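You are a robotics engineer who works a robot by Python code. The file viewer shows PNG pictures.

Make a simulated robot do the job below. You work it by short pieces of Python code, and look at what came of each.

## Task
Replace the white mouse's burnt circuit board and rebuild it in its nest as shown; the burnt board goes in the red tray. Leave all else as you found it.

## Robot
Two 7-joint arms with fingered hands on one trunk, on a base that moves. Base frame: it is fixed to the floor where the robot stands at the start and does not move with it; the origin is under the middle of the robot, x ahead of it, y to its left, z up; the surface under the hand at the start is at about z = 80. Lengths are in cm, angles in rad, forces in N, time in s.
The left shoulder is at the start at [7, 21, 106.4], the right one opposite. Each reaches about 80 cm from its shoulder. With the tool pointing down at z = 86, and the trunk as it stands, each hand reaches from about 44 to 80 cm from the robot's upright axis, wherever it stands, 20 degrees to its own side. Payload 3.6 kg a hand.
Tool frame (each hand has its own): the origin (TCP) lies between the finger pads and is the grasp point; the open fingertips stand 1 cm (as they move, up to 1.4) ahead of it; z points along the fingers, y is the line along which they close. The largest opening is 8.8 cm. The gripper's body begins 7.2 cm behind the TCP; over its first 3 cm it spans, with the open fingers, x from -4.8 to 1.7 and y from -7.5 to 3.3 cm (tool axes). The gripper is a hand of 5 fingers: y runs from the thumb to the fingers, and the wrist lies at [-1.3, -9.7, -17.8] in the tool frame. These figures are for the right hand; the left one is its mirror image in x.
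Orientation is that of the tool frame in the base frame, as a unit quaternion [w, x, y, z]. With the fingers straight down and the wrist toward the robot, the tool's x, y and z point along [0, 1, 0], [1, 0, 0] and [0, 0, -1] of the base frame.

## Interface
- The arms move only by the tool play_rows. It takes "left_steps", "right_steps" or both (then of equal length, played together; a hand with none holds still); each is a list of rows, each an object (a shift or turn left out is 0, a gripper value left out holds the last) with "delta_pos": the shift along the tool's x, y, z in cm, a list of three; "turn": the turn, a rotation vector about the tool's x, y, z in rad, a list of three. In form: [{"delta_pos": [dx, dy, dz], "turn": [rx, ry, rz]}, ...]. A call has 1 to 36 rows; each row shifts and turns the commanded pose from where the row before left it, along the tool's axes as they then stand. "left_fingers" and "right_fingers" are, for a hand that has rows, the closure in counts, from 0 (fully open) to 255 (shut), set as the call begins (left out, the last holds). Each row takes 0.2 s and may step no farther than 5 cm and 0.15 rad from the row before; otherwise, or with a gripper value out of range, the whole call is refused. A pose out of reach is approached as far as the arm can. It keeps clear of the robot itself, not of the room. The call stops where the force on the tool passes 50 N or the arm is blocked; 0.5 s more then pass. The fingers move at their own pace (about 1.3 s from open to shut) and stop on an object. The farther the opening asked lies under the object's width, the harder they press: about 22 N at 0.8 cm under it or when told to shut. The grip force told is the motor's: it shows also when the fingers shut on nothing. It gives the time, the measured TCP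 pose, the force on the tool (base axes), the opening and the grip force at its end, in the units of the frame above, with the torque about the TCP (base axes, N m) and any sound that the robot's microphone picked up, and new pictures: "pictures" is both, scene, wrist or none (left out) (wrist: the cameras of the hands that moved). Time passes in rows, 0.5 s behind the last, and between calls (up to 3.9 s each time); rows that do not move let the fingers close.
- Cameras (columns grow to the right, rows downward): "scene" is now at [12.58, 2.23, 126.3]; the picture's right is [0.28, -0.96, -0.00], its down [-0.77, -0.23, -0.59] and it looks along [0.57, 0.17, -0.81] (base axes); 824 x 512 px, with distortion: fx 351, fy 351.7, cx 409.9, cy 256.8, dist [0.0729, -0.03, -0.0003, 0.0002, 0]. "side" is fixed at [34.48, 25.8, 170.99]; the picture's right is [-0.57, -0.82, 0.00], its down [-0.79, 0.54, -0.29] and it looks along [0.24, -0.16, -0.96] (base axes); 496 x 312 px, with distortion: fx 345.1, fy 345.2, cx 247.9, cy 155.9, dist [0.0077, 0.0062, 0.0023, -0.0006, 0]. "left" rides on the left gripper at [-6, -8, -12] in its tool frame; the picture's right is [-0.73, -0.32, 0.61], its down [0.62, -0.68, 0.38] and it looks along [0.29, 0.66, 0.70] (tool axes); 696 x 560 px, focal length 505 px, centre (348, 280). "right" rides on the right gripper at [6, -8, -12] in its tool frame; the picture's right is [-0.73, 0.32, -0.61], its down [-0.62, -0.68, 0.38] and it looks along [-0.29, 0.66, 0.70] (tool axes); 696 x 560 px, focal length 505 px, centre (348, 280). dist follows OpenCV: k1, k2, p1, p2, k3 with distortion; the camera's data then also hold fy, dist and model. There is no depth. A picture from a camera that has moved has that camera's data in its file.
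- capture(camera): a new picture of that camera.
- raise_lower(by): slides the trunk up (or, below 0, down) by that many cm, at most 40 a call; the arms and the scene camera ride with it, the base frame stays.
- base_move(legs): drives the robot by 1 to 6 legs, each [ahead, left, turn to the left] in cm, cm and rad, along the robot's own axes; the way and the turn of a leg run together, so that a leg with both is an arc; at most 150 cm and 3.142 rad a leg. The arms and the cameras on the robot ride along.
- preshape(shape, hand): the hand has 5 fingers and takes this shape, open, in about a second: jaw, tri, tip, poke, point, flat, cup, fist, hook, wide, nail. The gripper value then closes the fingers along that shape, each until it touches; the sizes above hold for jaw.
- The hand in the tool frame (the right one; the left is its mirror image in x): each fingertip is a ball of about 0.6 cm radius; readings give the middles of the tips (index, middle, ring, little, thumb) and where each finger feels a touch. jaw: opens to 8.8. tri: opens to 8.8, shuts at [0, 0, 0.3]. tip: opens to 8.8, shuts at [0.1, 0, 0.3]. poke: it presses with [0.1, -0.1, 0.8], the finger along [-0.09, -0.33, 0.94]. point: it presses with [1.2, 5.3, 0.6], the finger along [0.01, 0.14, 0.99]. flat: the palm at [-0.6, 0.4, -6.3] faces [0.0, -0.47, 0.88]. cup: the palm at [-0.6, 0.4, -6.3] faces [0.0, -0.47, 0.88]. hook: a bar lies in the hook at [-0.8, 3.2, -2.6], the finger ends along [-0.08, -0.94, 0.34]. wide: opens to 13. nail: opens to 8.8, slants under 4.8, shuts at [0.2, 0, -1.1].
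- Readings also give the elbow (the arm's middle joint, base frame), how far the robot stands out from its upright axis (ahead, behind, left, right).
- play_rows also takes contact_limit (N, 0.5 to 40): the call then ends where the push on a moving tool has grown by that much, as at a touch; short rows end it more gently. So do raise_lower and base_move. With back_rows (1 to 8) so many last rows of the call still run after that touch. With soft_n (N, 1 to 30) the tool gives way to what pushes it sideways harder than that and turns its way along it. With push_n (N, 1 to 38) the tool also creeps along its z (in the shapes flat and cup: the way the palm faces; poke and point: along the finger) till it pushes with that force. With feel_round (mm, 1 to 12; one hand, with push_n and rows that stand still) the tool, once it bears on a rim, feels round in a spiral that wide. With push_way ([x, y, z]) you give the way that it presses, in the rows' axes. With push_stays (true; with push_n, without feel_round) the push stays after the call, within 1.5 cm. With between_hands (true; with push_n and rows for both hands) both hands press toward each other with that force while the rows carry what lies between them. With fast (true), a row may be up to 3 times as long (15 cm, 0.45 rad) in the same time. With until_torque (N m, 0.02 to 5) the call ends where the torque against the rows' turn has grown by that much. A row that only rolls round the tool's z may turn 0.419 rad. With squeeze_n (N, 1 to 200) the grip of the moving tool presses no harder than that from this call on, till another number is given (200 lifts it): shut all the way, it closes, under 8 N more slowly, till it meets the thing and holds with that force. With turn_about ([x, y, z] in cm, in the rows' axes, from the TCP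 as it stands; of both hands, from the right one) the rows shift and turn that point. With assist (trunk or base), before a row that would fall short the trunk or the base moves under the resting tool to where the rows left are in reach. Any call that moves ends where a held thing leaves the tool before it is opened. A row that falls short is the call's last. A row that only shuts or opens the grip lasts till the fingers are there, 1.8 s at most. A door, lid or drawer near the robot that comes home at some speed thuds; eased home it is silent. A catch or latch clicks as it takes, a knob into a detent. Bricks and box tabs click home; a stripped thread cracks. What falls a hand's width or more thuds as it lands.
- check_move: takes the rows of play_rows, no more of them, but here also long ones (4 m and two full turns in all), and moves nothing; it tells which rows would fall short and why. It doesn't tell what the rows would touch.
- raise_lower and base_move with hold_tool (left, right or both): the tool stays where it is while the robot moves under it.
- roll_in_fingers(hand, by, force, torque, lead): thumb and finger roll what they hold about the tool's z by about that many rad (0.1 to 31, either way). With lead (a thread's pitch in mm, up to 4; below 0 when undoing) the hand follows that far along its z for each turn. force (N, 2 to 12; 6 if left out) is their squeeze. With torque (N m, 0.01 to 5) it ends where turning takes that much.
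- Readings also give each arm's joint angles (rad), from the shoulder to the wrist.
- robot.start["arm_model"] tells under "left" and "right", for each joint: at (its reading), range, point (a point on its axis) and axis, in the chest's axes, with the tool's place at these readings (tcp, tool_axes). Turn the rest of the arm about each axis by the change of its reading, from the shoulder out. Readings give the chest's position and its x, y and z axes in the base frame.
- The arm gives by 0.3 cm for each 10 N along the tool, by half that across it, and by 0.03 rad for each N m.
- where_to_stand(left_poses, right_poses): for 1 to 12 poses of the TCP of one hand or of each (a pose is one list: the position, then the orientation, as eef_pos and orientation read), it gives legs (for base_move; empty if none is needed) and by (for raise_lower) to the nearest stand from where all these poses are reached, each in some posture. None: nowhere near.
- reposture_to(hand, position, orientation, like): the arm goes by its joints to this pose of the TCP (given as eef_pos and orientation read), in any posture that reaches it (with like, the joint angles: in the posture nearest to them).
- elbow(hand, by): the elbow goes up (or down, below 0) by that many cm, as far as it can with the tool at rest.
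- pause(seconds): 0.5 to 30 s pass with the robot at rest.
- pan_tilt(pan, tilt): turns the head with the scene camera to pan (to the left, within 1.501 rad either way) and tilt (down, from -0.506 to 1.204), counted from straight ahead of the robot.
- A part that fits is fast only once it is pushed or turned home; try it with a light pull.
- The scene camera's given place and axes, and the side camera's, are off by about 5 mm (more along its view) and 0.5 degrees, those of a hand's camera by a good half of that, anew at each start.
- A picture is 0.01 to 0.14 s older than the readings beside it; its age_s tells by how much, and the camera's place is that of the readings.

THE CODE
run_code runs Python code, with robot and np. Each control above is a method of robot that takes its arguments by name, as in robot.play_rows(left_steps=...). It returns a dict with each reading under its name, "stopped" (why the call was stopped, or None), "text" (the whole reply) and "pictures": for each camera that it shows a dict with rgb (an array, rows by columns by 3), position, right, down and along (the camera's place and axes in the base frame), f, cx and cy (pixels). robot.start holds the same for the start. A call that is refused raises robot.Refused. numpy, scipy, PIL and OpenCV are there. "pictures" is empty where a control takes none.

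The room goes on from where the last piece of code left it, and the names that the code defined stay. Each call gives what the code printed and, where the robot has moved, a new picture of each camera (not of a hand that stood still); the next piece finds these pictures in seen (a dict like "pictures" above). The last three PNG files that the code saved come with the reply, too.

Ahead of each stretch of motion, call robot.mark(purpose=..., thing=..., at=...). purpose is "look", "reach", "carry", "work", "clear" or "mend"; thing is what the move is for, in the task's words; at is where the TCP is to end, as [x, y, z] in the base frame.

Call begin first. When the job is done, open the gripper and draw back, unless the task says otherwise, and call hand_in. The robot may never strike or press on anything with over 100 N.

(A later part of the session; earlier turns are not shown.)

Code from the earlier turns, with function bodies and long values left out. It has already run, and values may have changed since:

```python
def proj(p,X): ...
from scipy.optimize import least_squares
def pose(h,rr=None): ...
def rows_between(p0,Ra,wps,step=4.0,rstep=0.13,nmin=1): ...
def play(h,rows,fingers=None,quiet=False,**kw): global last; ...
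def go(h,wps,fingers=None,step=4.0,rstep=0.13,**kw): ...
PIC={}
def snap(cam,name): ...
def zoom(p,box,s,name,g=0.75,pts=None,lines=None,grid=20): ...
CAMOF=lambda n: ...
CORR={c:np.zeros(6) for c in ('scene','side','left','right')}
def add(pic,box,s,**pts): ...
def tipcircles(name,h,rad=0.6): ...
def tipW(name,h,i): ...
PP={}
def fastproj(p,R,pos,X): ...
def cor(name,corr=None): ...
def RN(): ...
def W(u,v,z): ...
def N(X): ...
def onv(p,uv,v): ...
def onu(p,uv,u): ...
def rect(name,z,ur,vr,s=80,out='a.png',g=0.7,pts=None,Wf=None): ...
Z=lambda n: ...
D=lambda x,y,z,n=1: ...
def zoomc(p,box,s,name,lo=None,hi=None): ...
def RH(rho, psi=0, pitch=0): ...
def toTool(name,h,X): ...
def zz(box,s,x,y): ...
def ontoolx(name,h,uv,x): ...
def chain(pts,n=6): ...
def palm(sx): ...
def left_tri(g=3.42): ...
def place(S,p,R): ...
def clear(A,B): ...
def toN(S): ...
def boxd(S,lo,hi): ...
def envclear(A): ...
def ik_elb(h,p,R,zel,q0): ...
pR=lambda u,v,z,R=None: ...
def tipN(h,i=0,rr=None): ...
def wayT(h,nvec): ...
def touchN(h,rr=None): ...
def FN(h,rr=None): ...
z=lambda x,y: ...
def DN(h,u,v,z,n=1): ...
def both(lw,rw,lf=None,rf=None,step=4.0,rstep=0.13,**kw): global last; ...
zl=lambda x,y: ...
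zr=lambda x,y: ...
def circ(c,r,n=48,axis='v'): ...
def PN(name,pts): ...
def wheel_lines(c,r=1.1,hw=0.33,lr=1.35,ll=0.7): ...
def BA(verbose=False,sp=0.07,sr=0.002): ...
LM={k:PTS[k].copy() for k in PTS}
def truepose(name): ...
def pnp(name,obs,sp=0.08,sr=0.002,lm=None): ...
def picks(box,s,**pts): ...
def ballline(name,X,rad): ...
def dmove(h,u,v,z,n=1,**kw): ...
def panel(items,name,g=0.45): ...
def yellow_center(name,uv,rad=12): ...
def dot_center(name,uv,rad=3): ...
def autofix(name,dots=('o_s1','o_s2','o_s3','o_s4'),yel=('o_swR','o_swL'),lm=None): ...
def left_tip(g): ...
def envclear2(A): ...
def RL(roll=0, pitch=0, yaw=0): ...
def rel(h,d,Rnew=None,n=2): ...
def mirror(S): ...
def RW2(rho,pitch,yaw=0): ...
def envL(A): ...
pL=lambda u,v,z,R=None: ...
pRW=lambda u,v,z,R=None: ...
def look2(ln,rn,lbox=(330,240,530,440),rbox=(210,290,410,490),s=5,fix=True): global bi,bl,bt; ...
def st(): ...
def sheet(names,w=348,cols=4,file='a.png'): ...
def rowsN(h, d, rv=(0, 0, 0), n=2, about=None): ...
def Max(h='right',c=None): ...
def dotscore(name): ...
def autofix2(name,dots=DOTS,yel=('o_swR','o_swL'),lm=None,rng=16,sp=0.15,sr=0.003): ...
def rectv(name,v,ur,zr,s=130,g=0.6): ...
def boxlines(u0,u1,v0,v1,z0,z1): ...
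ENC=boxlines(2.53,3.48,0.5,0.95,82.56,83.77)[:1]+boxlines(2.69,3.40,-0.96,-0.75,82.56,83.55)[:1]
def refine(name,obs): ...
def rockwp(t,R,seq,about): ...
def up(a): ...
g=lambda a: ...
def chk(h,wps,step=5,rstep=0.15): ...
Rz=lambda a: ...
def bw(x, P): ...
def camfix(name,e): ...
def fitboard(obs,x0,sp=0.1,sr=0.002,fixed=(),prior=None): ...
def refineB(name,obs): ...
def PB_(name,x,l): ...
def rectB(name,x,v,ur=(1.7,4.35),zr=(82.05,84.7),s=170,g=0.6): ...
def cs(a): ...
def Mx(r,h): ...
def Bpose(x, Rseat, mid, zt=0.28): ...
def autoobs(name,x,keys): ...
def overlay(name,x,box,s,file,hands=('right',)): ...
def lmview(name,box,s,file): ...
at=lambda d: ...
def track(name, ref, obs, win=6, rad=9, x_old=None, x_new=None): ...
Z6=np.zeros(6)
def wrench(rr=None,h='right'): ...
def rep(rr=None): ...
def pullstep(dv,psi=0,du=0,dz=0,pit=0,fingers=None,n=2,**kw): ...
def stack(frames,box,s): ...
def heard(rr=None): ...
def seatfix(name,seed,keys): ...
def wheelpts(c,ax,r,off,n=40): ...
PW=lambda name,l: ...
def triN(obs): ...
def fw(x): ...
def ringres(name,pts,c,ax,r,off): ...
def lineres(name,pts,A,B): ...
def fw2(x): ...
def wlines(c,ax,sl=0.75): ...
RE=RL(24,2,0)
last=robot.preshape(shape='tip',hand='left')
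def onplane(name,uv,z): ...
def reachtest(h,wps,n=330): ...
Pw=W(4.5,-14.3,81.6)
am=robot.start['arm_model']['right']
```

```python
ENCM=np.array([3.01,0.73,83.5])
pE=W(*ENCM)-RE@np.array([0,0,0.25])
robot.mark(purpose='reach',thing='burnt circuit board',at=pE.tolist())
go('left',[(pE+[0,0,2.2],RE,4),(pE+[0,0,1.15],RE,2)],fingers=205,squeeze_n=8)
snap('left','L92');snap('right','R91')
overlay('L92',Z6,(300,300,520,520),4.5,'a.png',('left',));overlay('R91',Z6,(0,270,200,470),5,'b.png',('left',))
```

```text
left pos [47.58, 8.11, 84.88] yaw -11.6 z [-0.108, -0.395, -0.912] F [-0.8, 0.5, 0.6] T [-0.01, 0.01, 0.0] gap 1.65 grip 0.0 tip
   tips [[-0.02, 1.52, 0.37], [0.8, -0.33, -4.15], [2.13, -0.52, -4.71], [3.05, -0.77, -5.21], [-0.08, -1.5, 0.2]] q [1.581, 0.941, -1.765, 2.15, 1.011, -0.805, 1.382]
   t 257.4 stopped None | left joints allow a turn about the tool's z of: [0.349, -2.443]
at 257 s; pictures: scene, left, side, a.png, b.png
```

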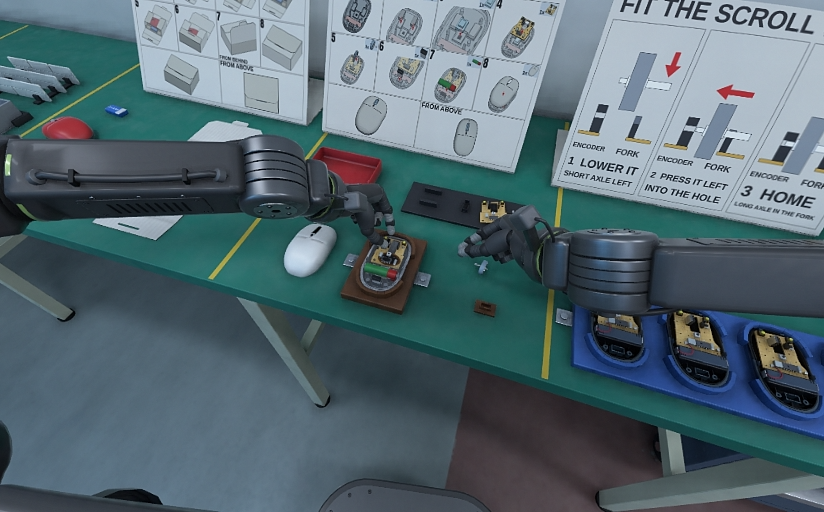

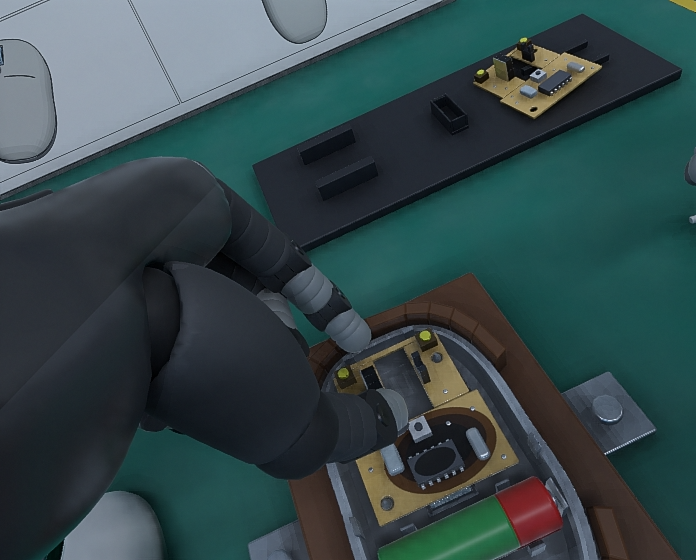

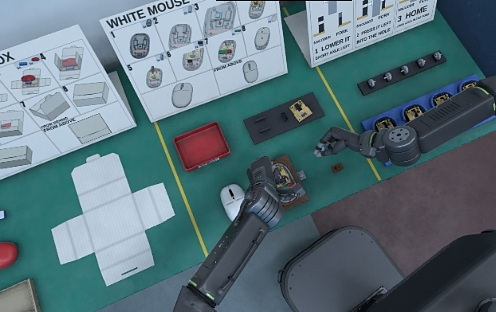

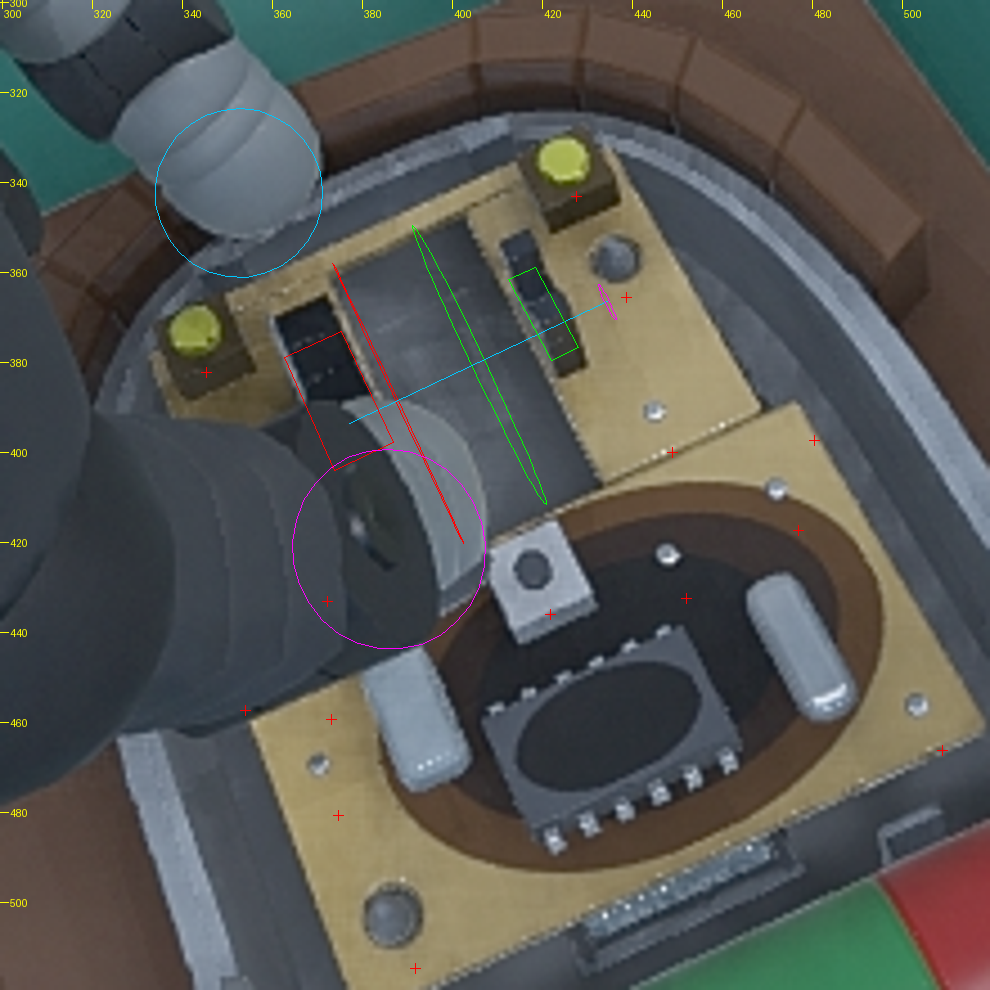

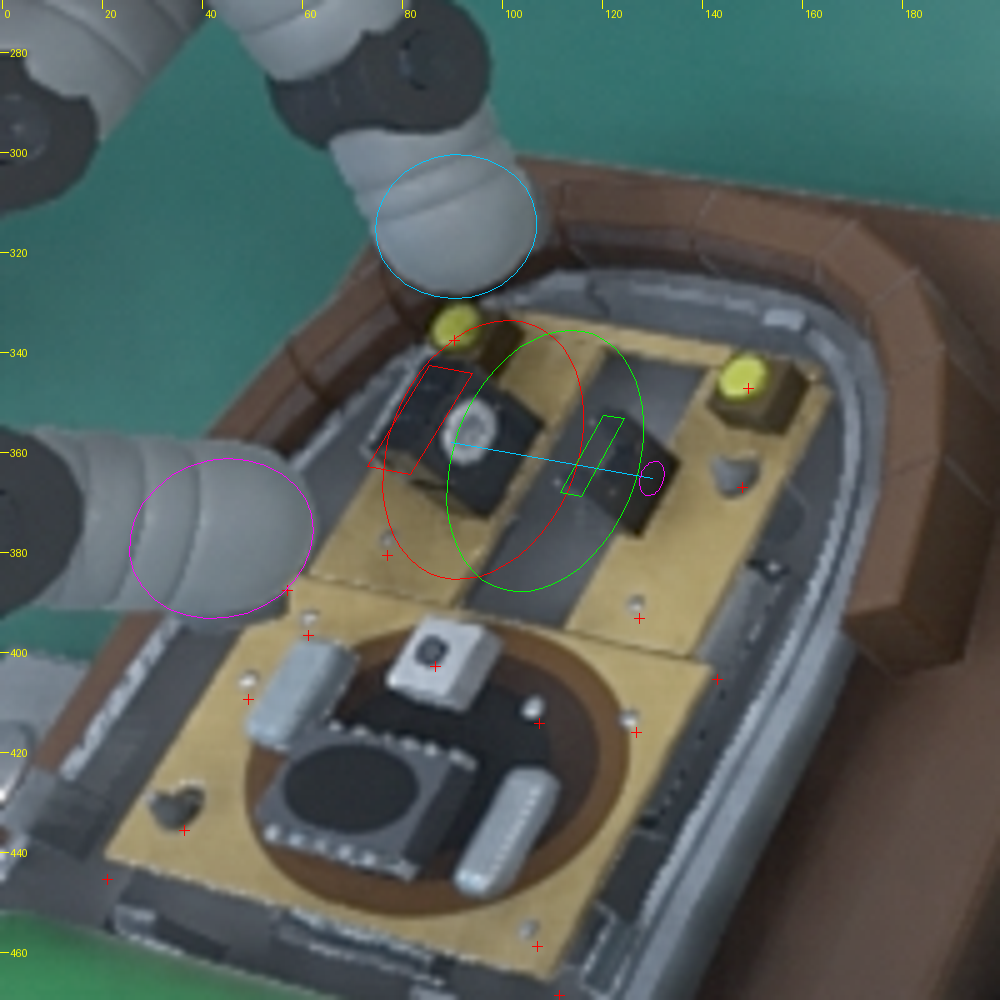

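```python
o=refineB('L92',picks((300,300),4.5,swR=(563,160),swL=(195,330),s1=(655,411),s2=(667,553),s4=(777,489),s3=(917,704),l3=(318,764),stR=(797,404),RR=(987,730)))
oSeatL=dict(o)
print(pnp('L92',{'o_'+k:v for k,v in o.items()},sp=0.25,sr=0.004))
tpl=truepose('L92');print('true',N(tpl[0]).round(2),'reading',N(pose('left')[0]).round(2),'want',N(pE).round(2))
tips=np.array(last['left_fingertips']);print([N(tpl[0]+tpl[1]@tips[i]).round(2) for i in(0,4)])
d=N(pE)-N(tpl[0]);print(d.round(2))
```

```text
{'o_swR': [-0.0, 0.1], 'o_swL': [-0.1, -0.0], 'o_s1': [0.0, 0.3], 'o_s2': [-0.3, 0.2], 'o_s4': [0.3, 0.0], 'o_s3': [-0.1, -0.0], 'o_l3': [0.1, 0.0], 'o_stR': [-0.2, -0.3], 'o_RR': [0.4, -0.3]}
true [ 2.85  0.93 84.76] reading [ 2.93  0.93 84.88] want [ 3.02  0.83 83.73]
[array([ 4.36,  0.75, 84.38]), array([ 1.34,  0.78, 84.65])]
[ 0.17 -0.1  -1.03]
at 257 s; pictures: none, as the robot has not moved
```

```python
play('left',DN('left',d[0],d[1],-0.3,1)+DN('left',0,0,d[2]+0.3,2),contact_limit=4,quiet=True)
print(last['stopped'],FN('left').round(1),touchN('left'))
play('left',Z(4),255,squeeze_n=8)
print(touchN('left'),tipN('left',0).round(2),tipN('left',4).round(2))
snap('left','L93');snap('right','R92')
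zoom(PIC['L93'],(280,290,500,510),4.5,'a.png');zoom(PIC['R92'],(0,270,200,470),5,'b.png')
```

```text
None [ 0.3 -0.4  0.1] []
left pos [47.82, 7.91, 84.03] yaw -11.5 z [-0.107, -0.394, -0.913] F [-2.5, -1.6, 1.8] T [0.05, 0.02, 0.02] gap 0.21 grip 8.3 tip
   tips [[-0.16, -0.03, 0.19], [0.67, -0.29, -4.4], [2.09, -0.52, -4.99], [3.02, -0.76, -5.46], [-0.01, -0.58, 0.13]] q [1.557, 0.929, -1.768, 2.136, 0.981, -0.794, 1.391]
   t 260.5 stopped None | left_mean force: [-0.53, -0.77, 0.79] | right_mean force: [-0.21, -0.03, -0.14] | left joints allow a turn about the tool's z of: [0.349, -2.443]
[] [ 3.16  0.56 83.92] [ 2.62  0.73 83.93]
at 261 s; pictures: scene, left, side, a.png, b.png
```

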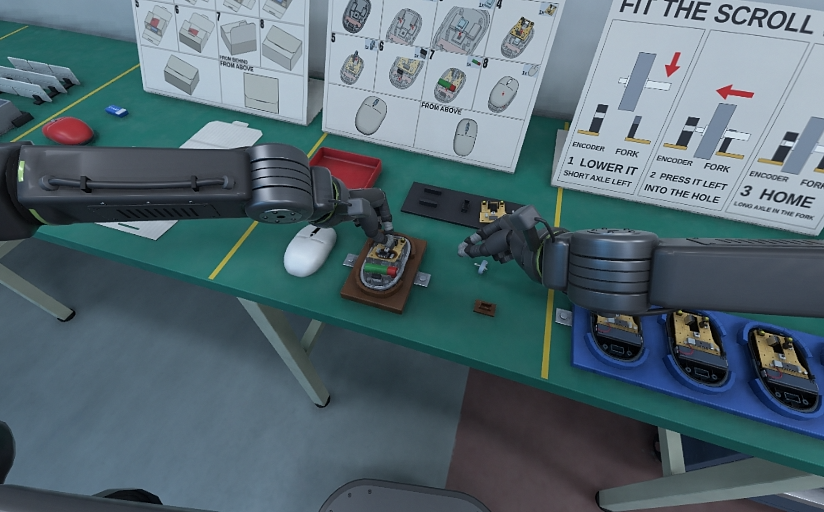

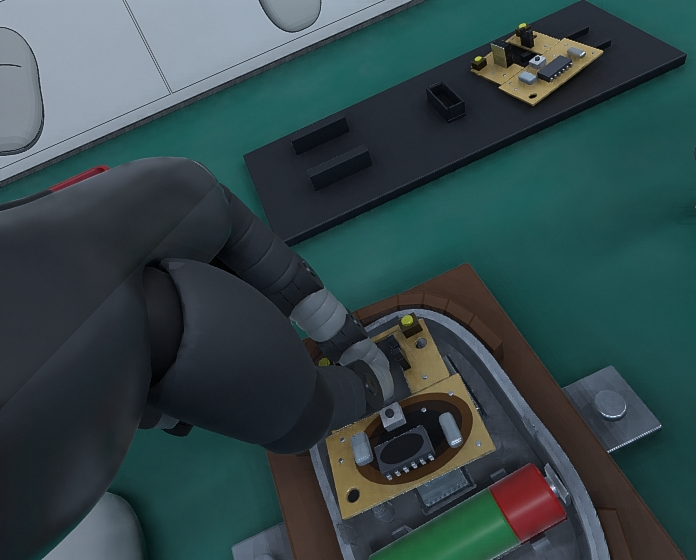

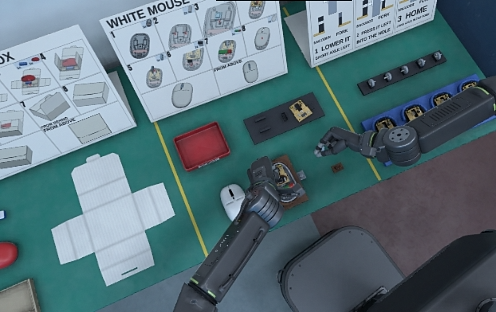

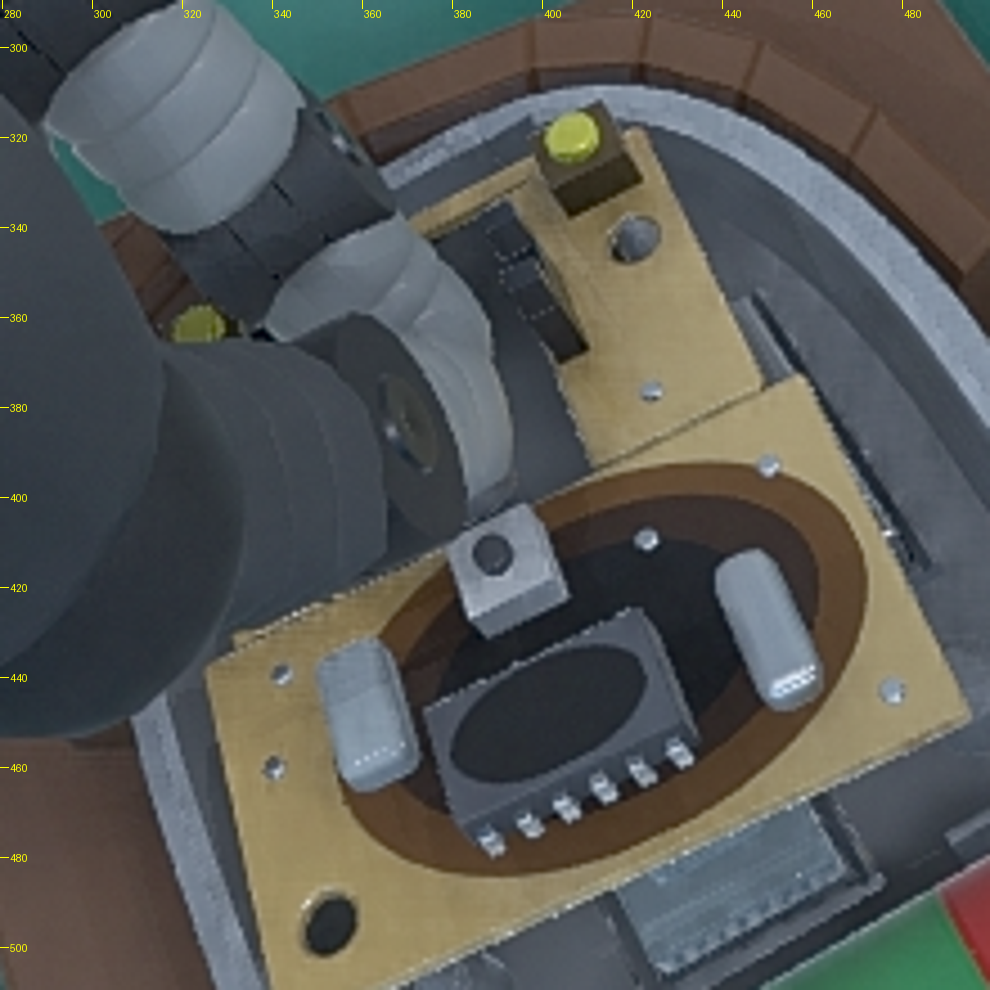

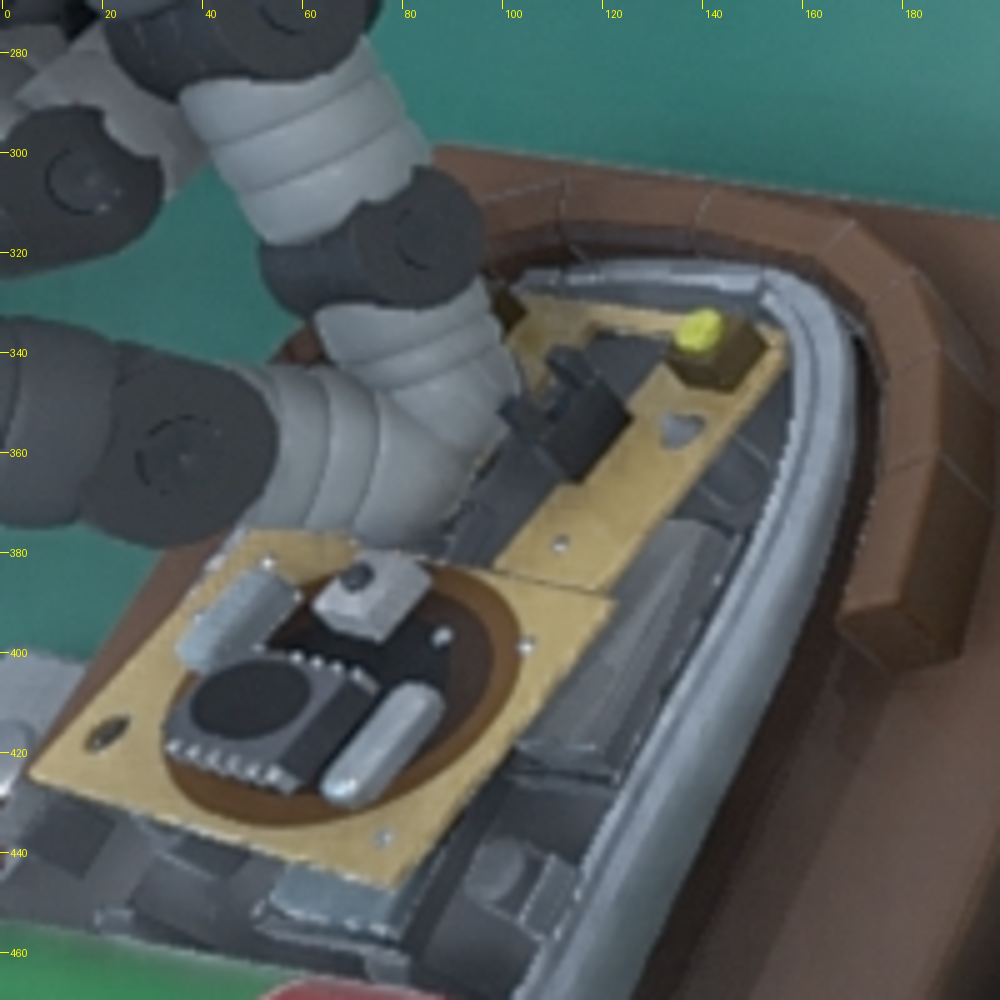

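```python
RE=RL(24,-4,0)
t,R=pose('left')
robot.mark(purpose='mend',thing='burnt circuit board',at=(t+[0,0,0.6]).tolist())
go('left',[(t+RN()@np.array([0,0,0.35]),R,2),(t+RN()@np.array([0,0,0.6]),RE,2)],fingers=203)
snap('left','L94');snap('right','R93')
zoom(PIC['L94'],(280,290,520,530),4.2,'a.png');zoom(PIC['R93'],(0,270,200,470),5,'b.png')
```

```text
left pos [47.92, 8.06, 84.35] yaw -9.6 z [-0.018, -0.408, -0.913] F [0.1, 0.0, 0.4] T [-0.05, -0.01, 0.0] gap 2.14 grip 0.1 tip
   tips [[0.0, 1.47, 0.32], [0.65, -0.28, -3.86], [2.15, -0.59, -4.7], [2.97, -0.76, -5.21], [-0.03, -1.61, 0.21]] q [1.515, 0.955, -1.74, 2.196, 0.806, -0.815, 1.508]
   t 261.8 stopped None | left joints allow a turn about the tool's z of: [0.524, -2.793]
at 262 s; pictures: scene, left, side, a.png, b.png
```

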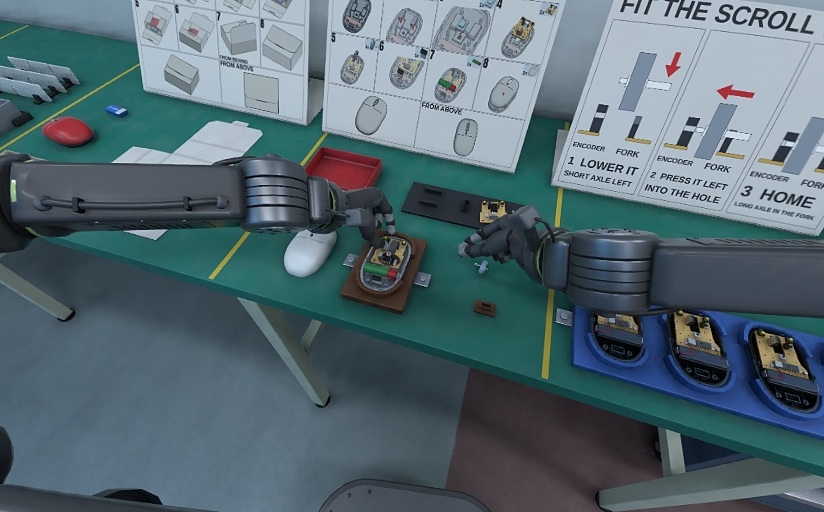

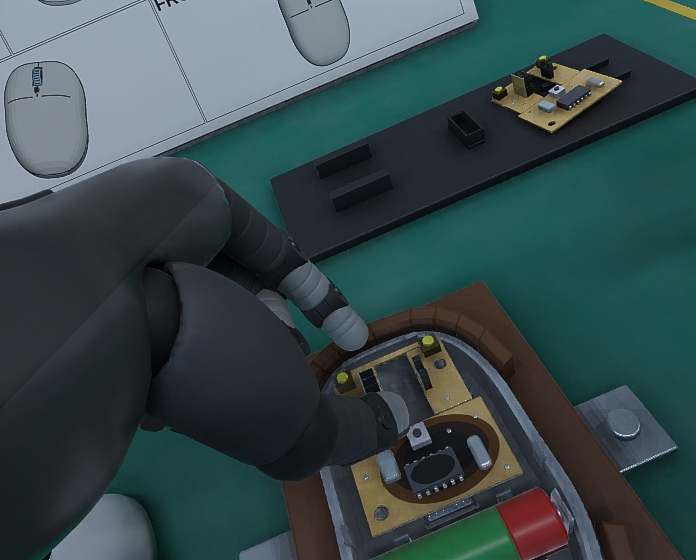

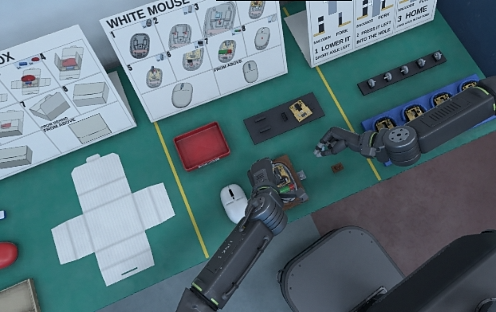

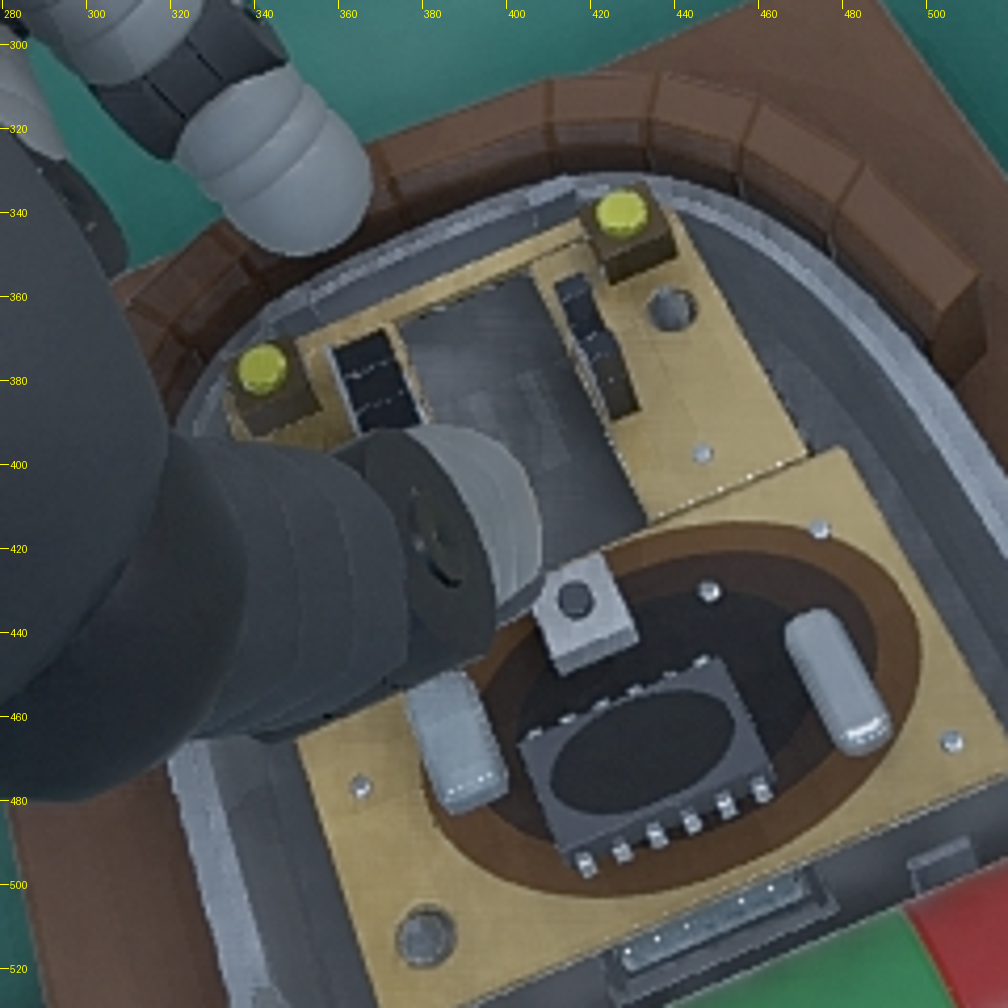

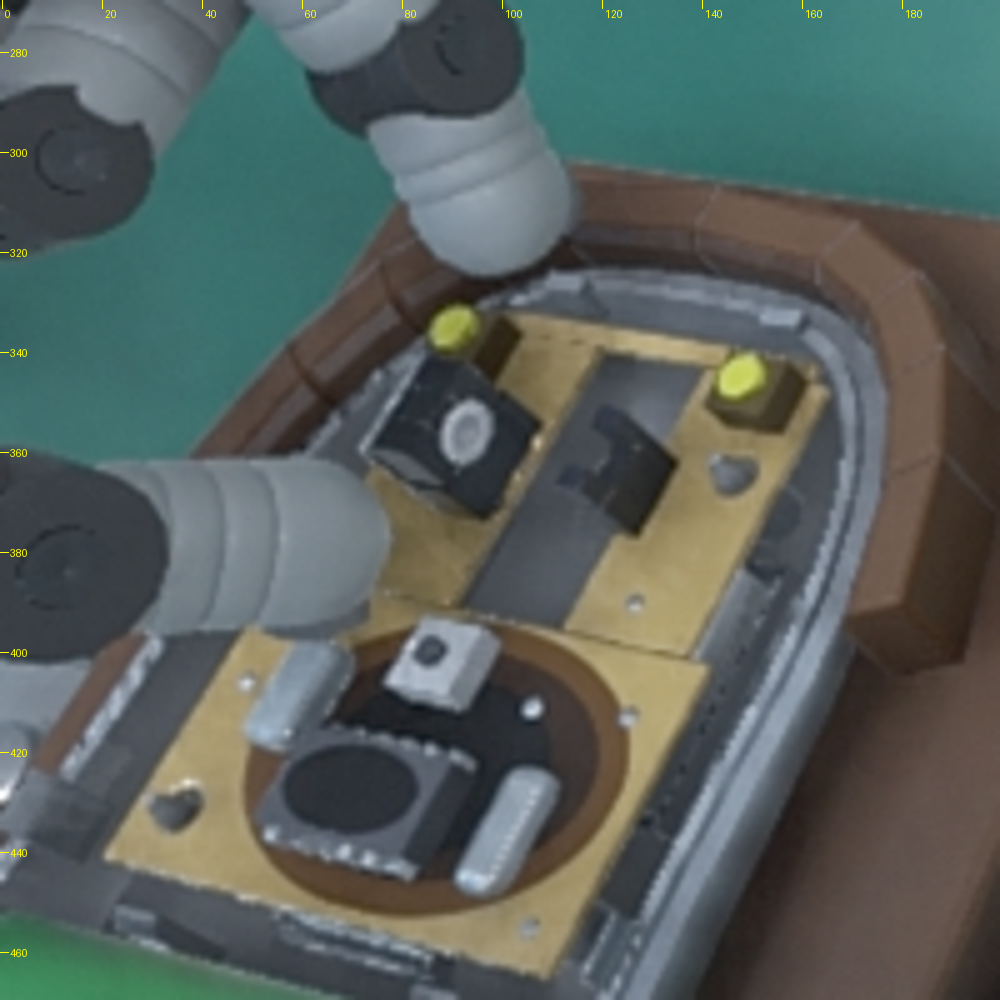

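```python
o=refineB('L94',picks((280,290),4.2,swR=(622,213),swL=(262,368),s1=(702,453),s2=(709,591),s4=(820,528),s3=(952,741),l3=(361,786),stR=(840,447)))
print(pnp('L94',{'o_'+k:v for k,v in o.items()},sp=0.25,sr=0.004))
oR93=refineB('R93',picks((0,270),5,swR=(742,376),swL=(455,326),s1=(635,603),s2=(532,707),s4=(628,716),s3=(529,928),l3=(247,682),stR=(712,665),RR=(550,980),RL=(105,857)))
print(pnp('R93',{'o_'+k:v for k,v in oR93.items()},sp=0.25,sr=0.004))
tpl=truepose('L94');tips=np.array(last['left_fingertips']);B=[tpl[0]+tpl[1]@tips[i] for i in(0,4)]
print('true',N(tpl[0]).round(2),'reading',N(pose('left')[0]).round(2),[N(b).round(2) for b in B])
zoom(PIC['R93'],(20,290,160,430),7,'b.png',lines=[ballline('R93',b,0.6) for b in B]+[PB_('R93',Z6,l) for l in ENC]+[PW('R93',wheelpts((3.02,0.5,83.33),(0,1,0),0.14,0))])
zoom(PIC['L94'],(310,300,450,440),7,'a.png',lines=[ballline('L94',b,0.6) for b in B]+[PB_('L94',Z6,l) for l in ENC])
```

```text
{'o_swR': [-0.1, -0.0], 'o_swL': [-0.3, 0.2], 'o_s1': [0.2, 0.4], 'o_s2': [-0.3, -0.1], 'o_s4': [0.2, -0.0], 'o_s3': [-0.2, -0.1], 'o_l3': [0.1, -0.1], 'o_stR': [0.4, -0.1]}
{'o_swR': [0.4, 0.1], 'o_swL': [-0.2, 0.1], 'o_s1': [-0.1, -0.2], 'o_s2': [-0.0, -0.1], 'o_s4': [0.2, -0.2], 'o_s3': [0.2, 0.0], 'o_l3': [0.1, 0.0], 'o_stR': [-0.3, 0.3], 'o_RR': [-0.0, -0.3], 'o_RL': [-0.2, 0.5]}
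true [ 3.12  0.84 84.27] reading [ 3.27  0.95 84.35] [array([ 4.61,  0.75, 84.06]), array([ 1.53,  0.69, 84.  ])]
at 262 s; pictures: b.png, a.png
```

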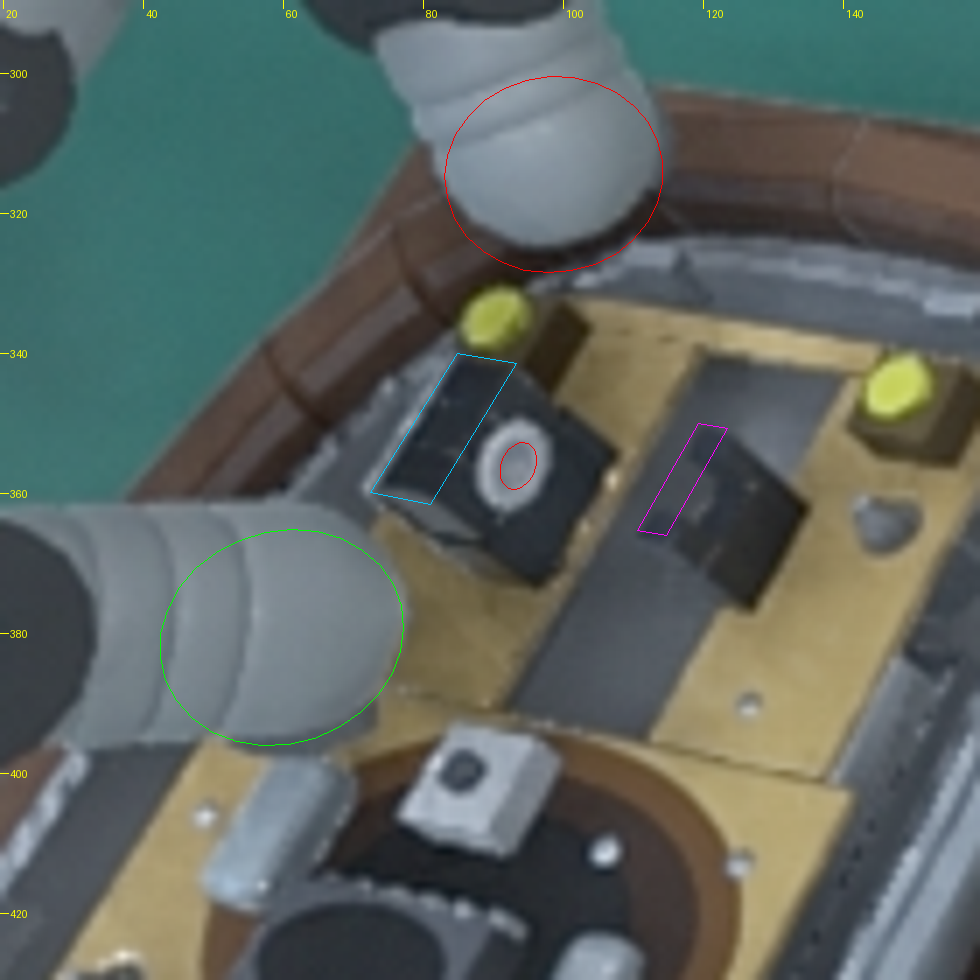

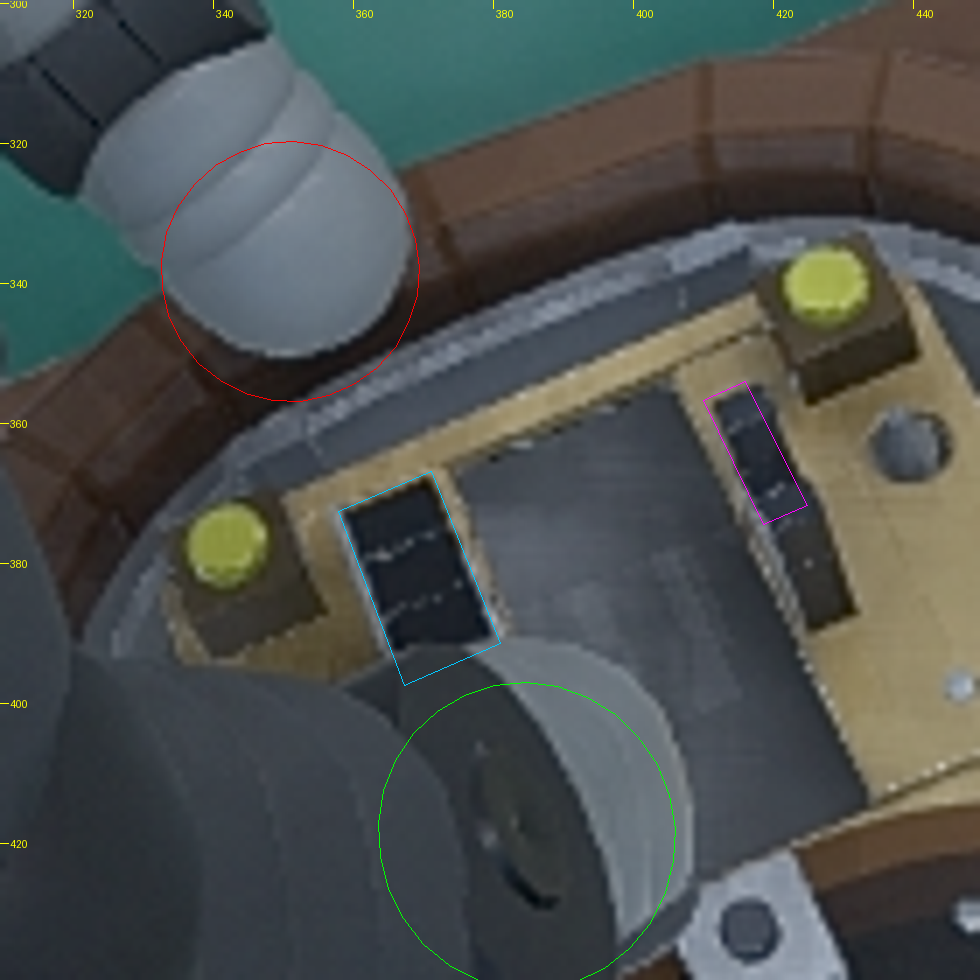

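```python
RE=RL(12,-4,0)
midT=np.array([3.02,0.74,83.33])
pE=W(*midT)-RE@np.array([0,0,0.25])
t,R=pose('left');d=pE-tpl[0]
print(reachtest('left',[(t+d,RE),(t+d+[0,0,4],RE),(W(18,15.7,86),RE),(W(18,15.7,81.5),RE),(W(18,15.7,87),RE),(W(18,-12.8,87),RL(12,-4,10)),(W(18,-12.8,81.6),RL(12,-4,10))]))
robot.mark(purpose='mend',thing='burnt circuit board',at=pE.tolist())
go('left',[(t+d+[0,0,0.7],RE,3)],fingers=219,squeeze_n=6)
snap('left','L95');snap('right','R94');PP['R94']=PP['R93']
o=track('L95','L94',o,x_old=Z6,x_new=Z6,rad=14,win=5);print(o.keys())
print(pnp('L95',{'o_'+k:v for k,v in o.items()},sp=0.25,sr=0.004))
tpl=truepose('L95');tips=np.array(last['left_fingertips']);B=[tpl[0]+tpl[1]@tips[i] for i in(0,4)]
print('true',N(tpl[0]).round(2),'want',N(pE).round(2),[N(b).round(2) for b in B])
zoom(PIC['R94'],(20,290,160,430),7,'b.png',lines=[ballline('R94',b,0.6) for b in B]+[PB_('R94',Z6,l) for l in ENC])
zoom(PIC['L95'],(310,300,450,440),7,'a.png',lines=[ballline('L95',b,0.6) for b in B]+[PB_('L95',Z6,l) for l in ENC])
```

```text
every row is in reach
left pos [47.71, 7.85, 84.52] yaw -9.8 z [0.035, -0.224, -0.974] F [0.6, -0.7, 0.2] T [0.01, -0.01, 0.01] gap 1.11 grip 0.1 tip
   tips [[-0.08, 1.0, 0.28], [0.72, -0.4, -3.96], [2.08, -0.59, -4.56], [3.09, -0.76, -5.14], [0.0, -1.06, 0.22]] q [1.585, 0.857, -1.778, 2.229, 0.756, -1.04, 1.525]
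   t 263.0 stopped None | left joints allow a turn about the tool's z of: [0.698, -2.443]
dict_keys(['swR', 's2', 's4', 'stR'])
{'o_swR': [-0.1, 0.3], 'o_s2': [-0.2, -0.0], 'o_s4': [0.2, 0.0], 'o_stR': [0.1, -0.3]}
true [ 2.97  0.72 84.38] want [ 3.    0.79 83.57] [array([ 3.99,  0.6 , 84.21]), array([ 1.93,  0.65, 84.09])]
at 263 s; pictures: scene, left, side, b.png, a.png
```

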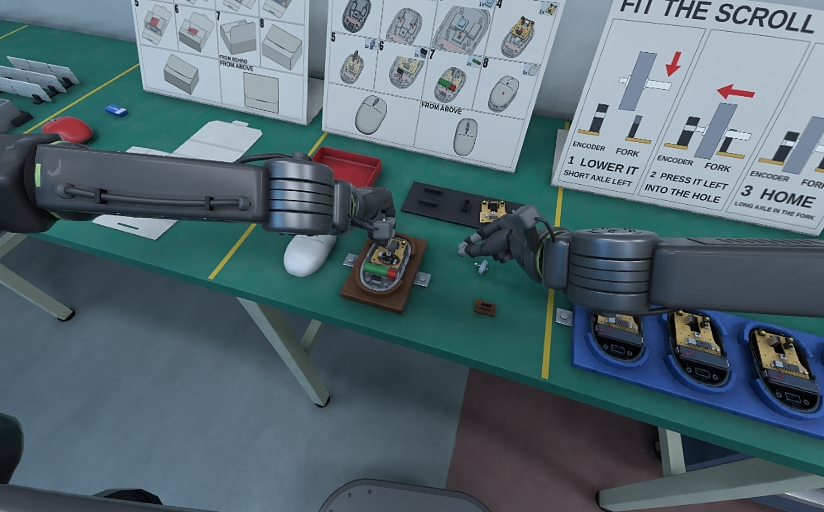

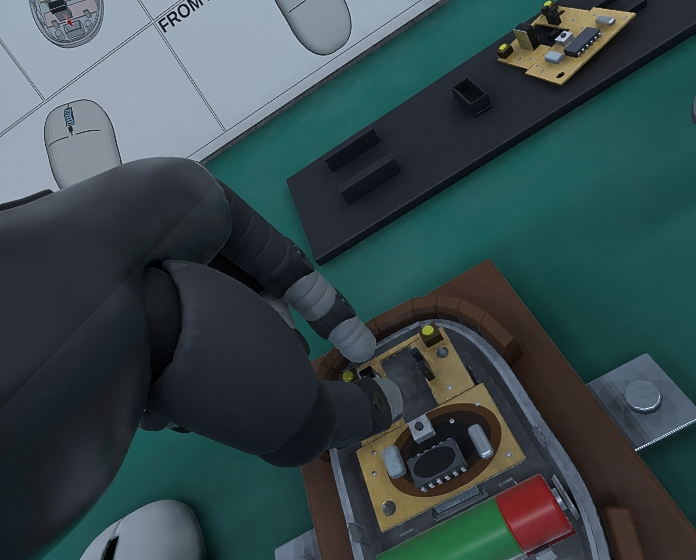

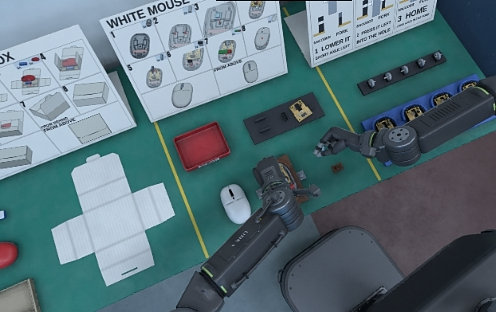

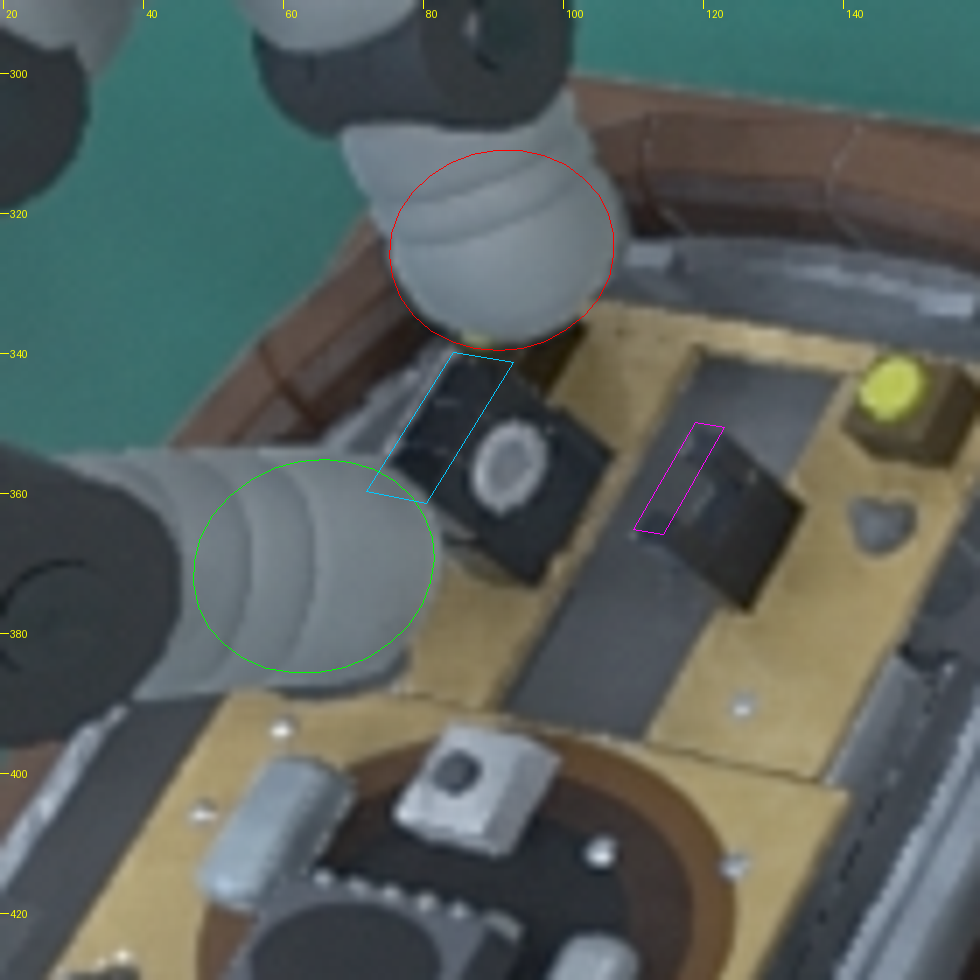

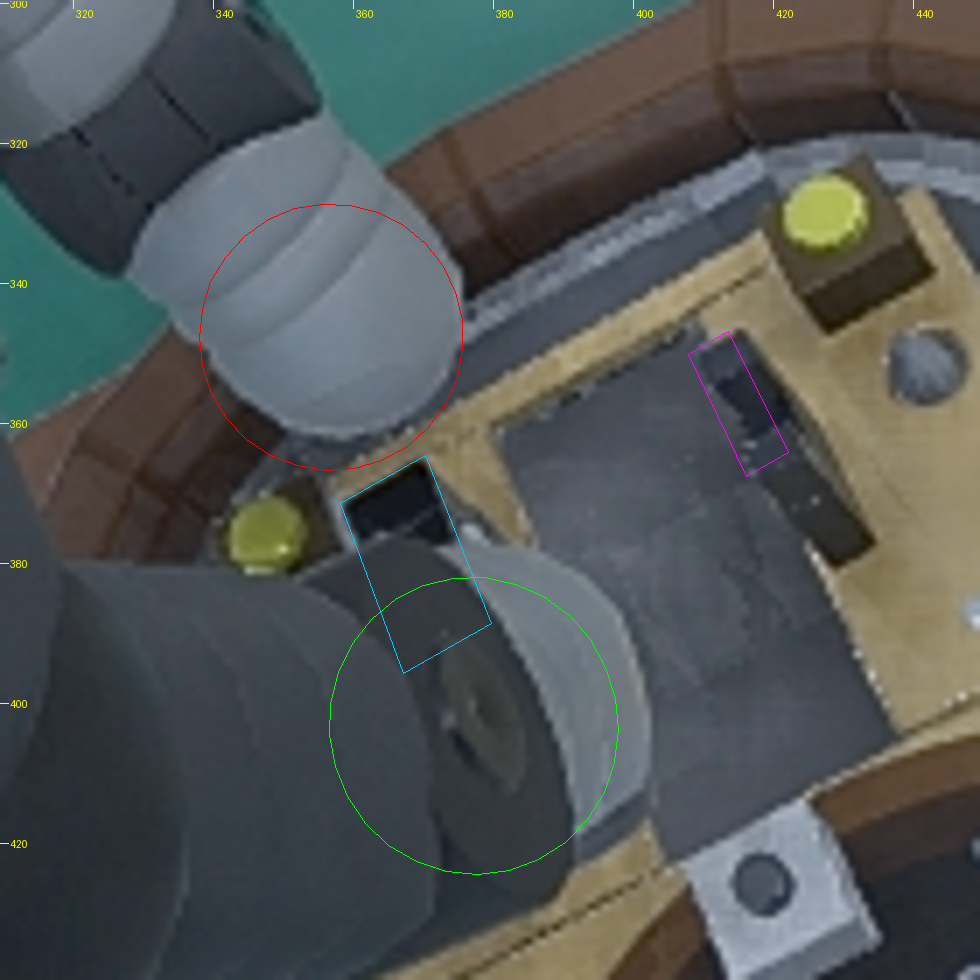

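```python
play('left',rowsN('left',(0.04,0.12,-0.1),(0,3.5,0),2,about=(tipN('left',0)+tipN('left',4))/2)+DN('left',0,0,-0.85,4)+Z(2),210,contact_limit=2.5,quiet=True)
print(last['stopped'],FN('left').round(1),touchN('left'),tipN('left',0).round(2),tipN('left',4).round(2),last['left_finger_gap'])
snap('left','L96');snap('right','R95');PP['R95']=PP['R93']
zoom(PIC['R95'],(20,290,160,430),7,'b.png');zoom(PIC['L96'],(310,300,450,440),7,'a.png')
```

```text
stopped in row 7 (left hand): the force on the tool changed by as much as was asked; the commanded pose now lies on the row's line, as far along as the tool got [ 0.2 -0.8 -0.3] [] [ 4.5   0.93 83.56] [ 1.65  0.99 83.66] 1.65
at 265 s; pictures: scene, left, side, b.png, a.png
```

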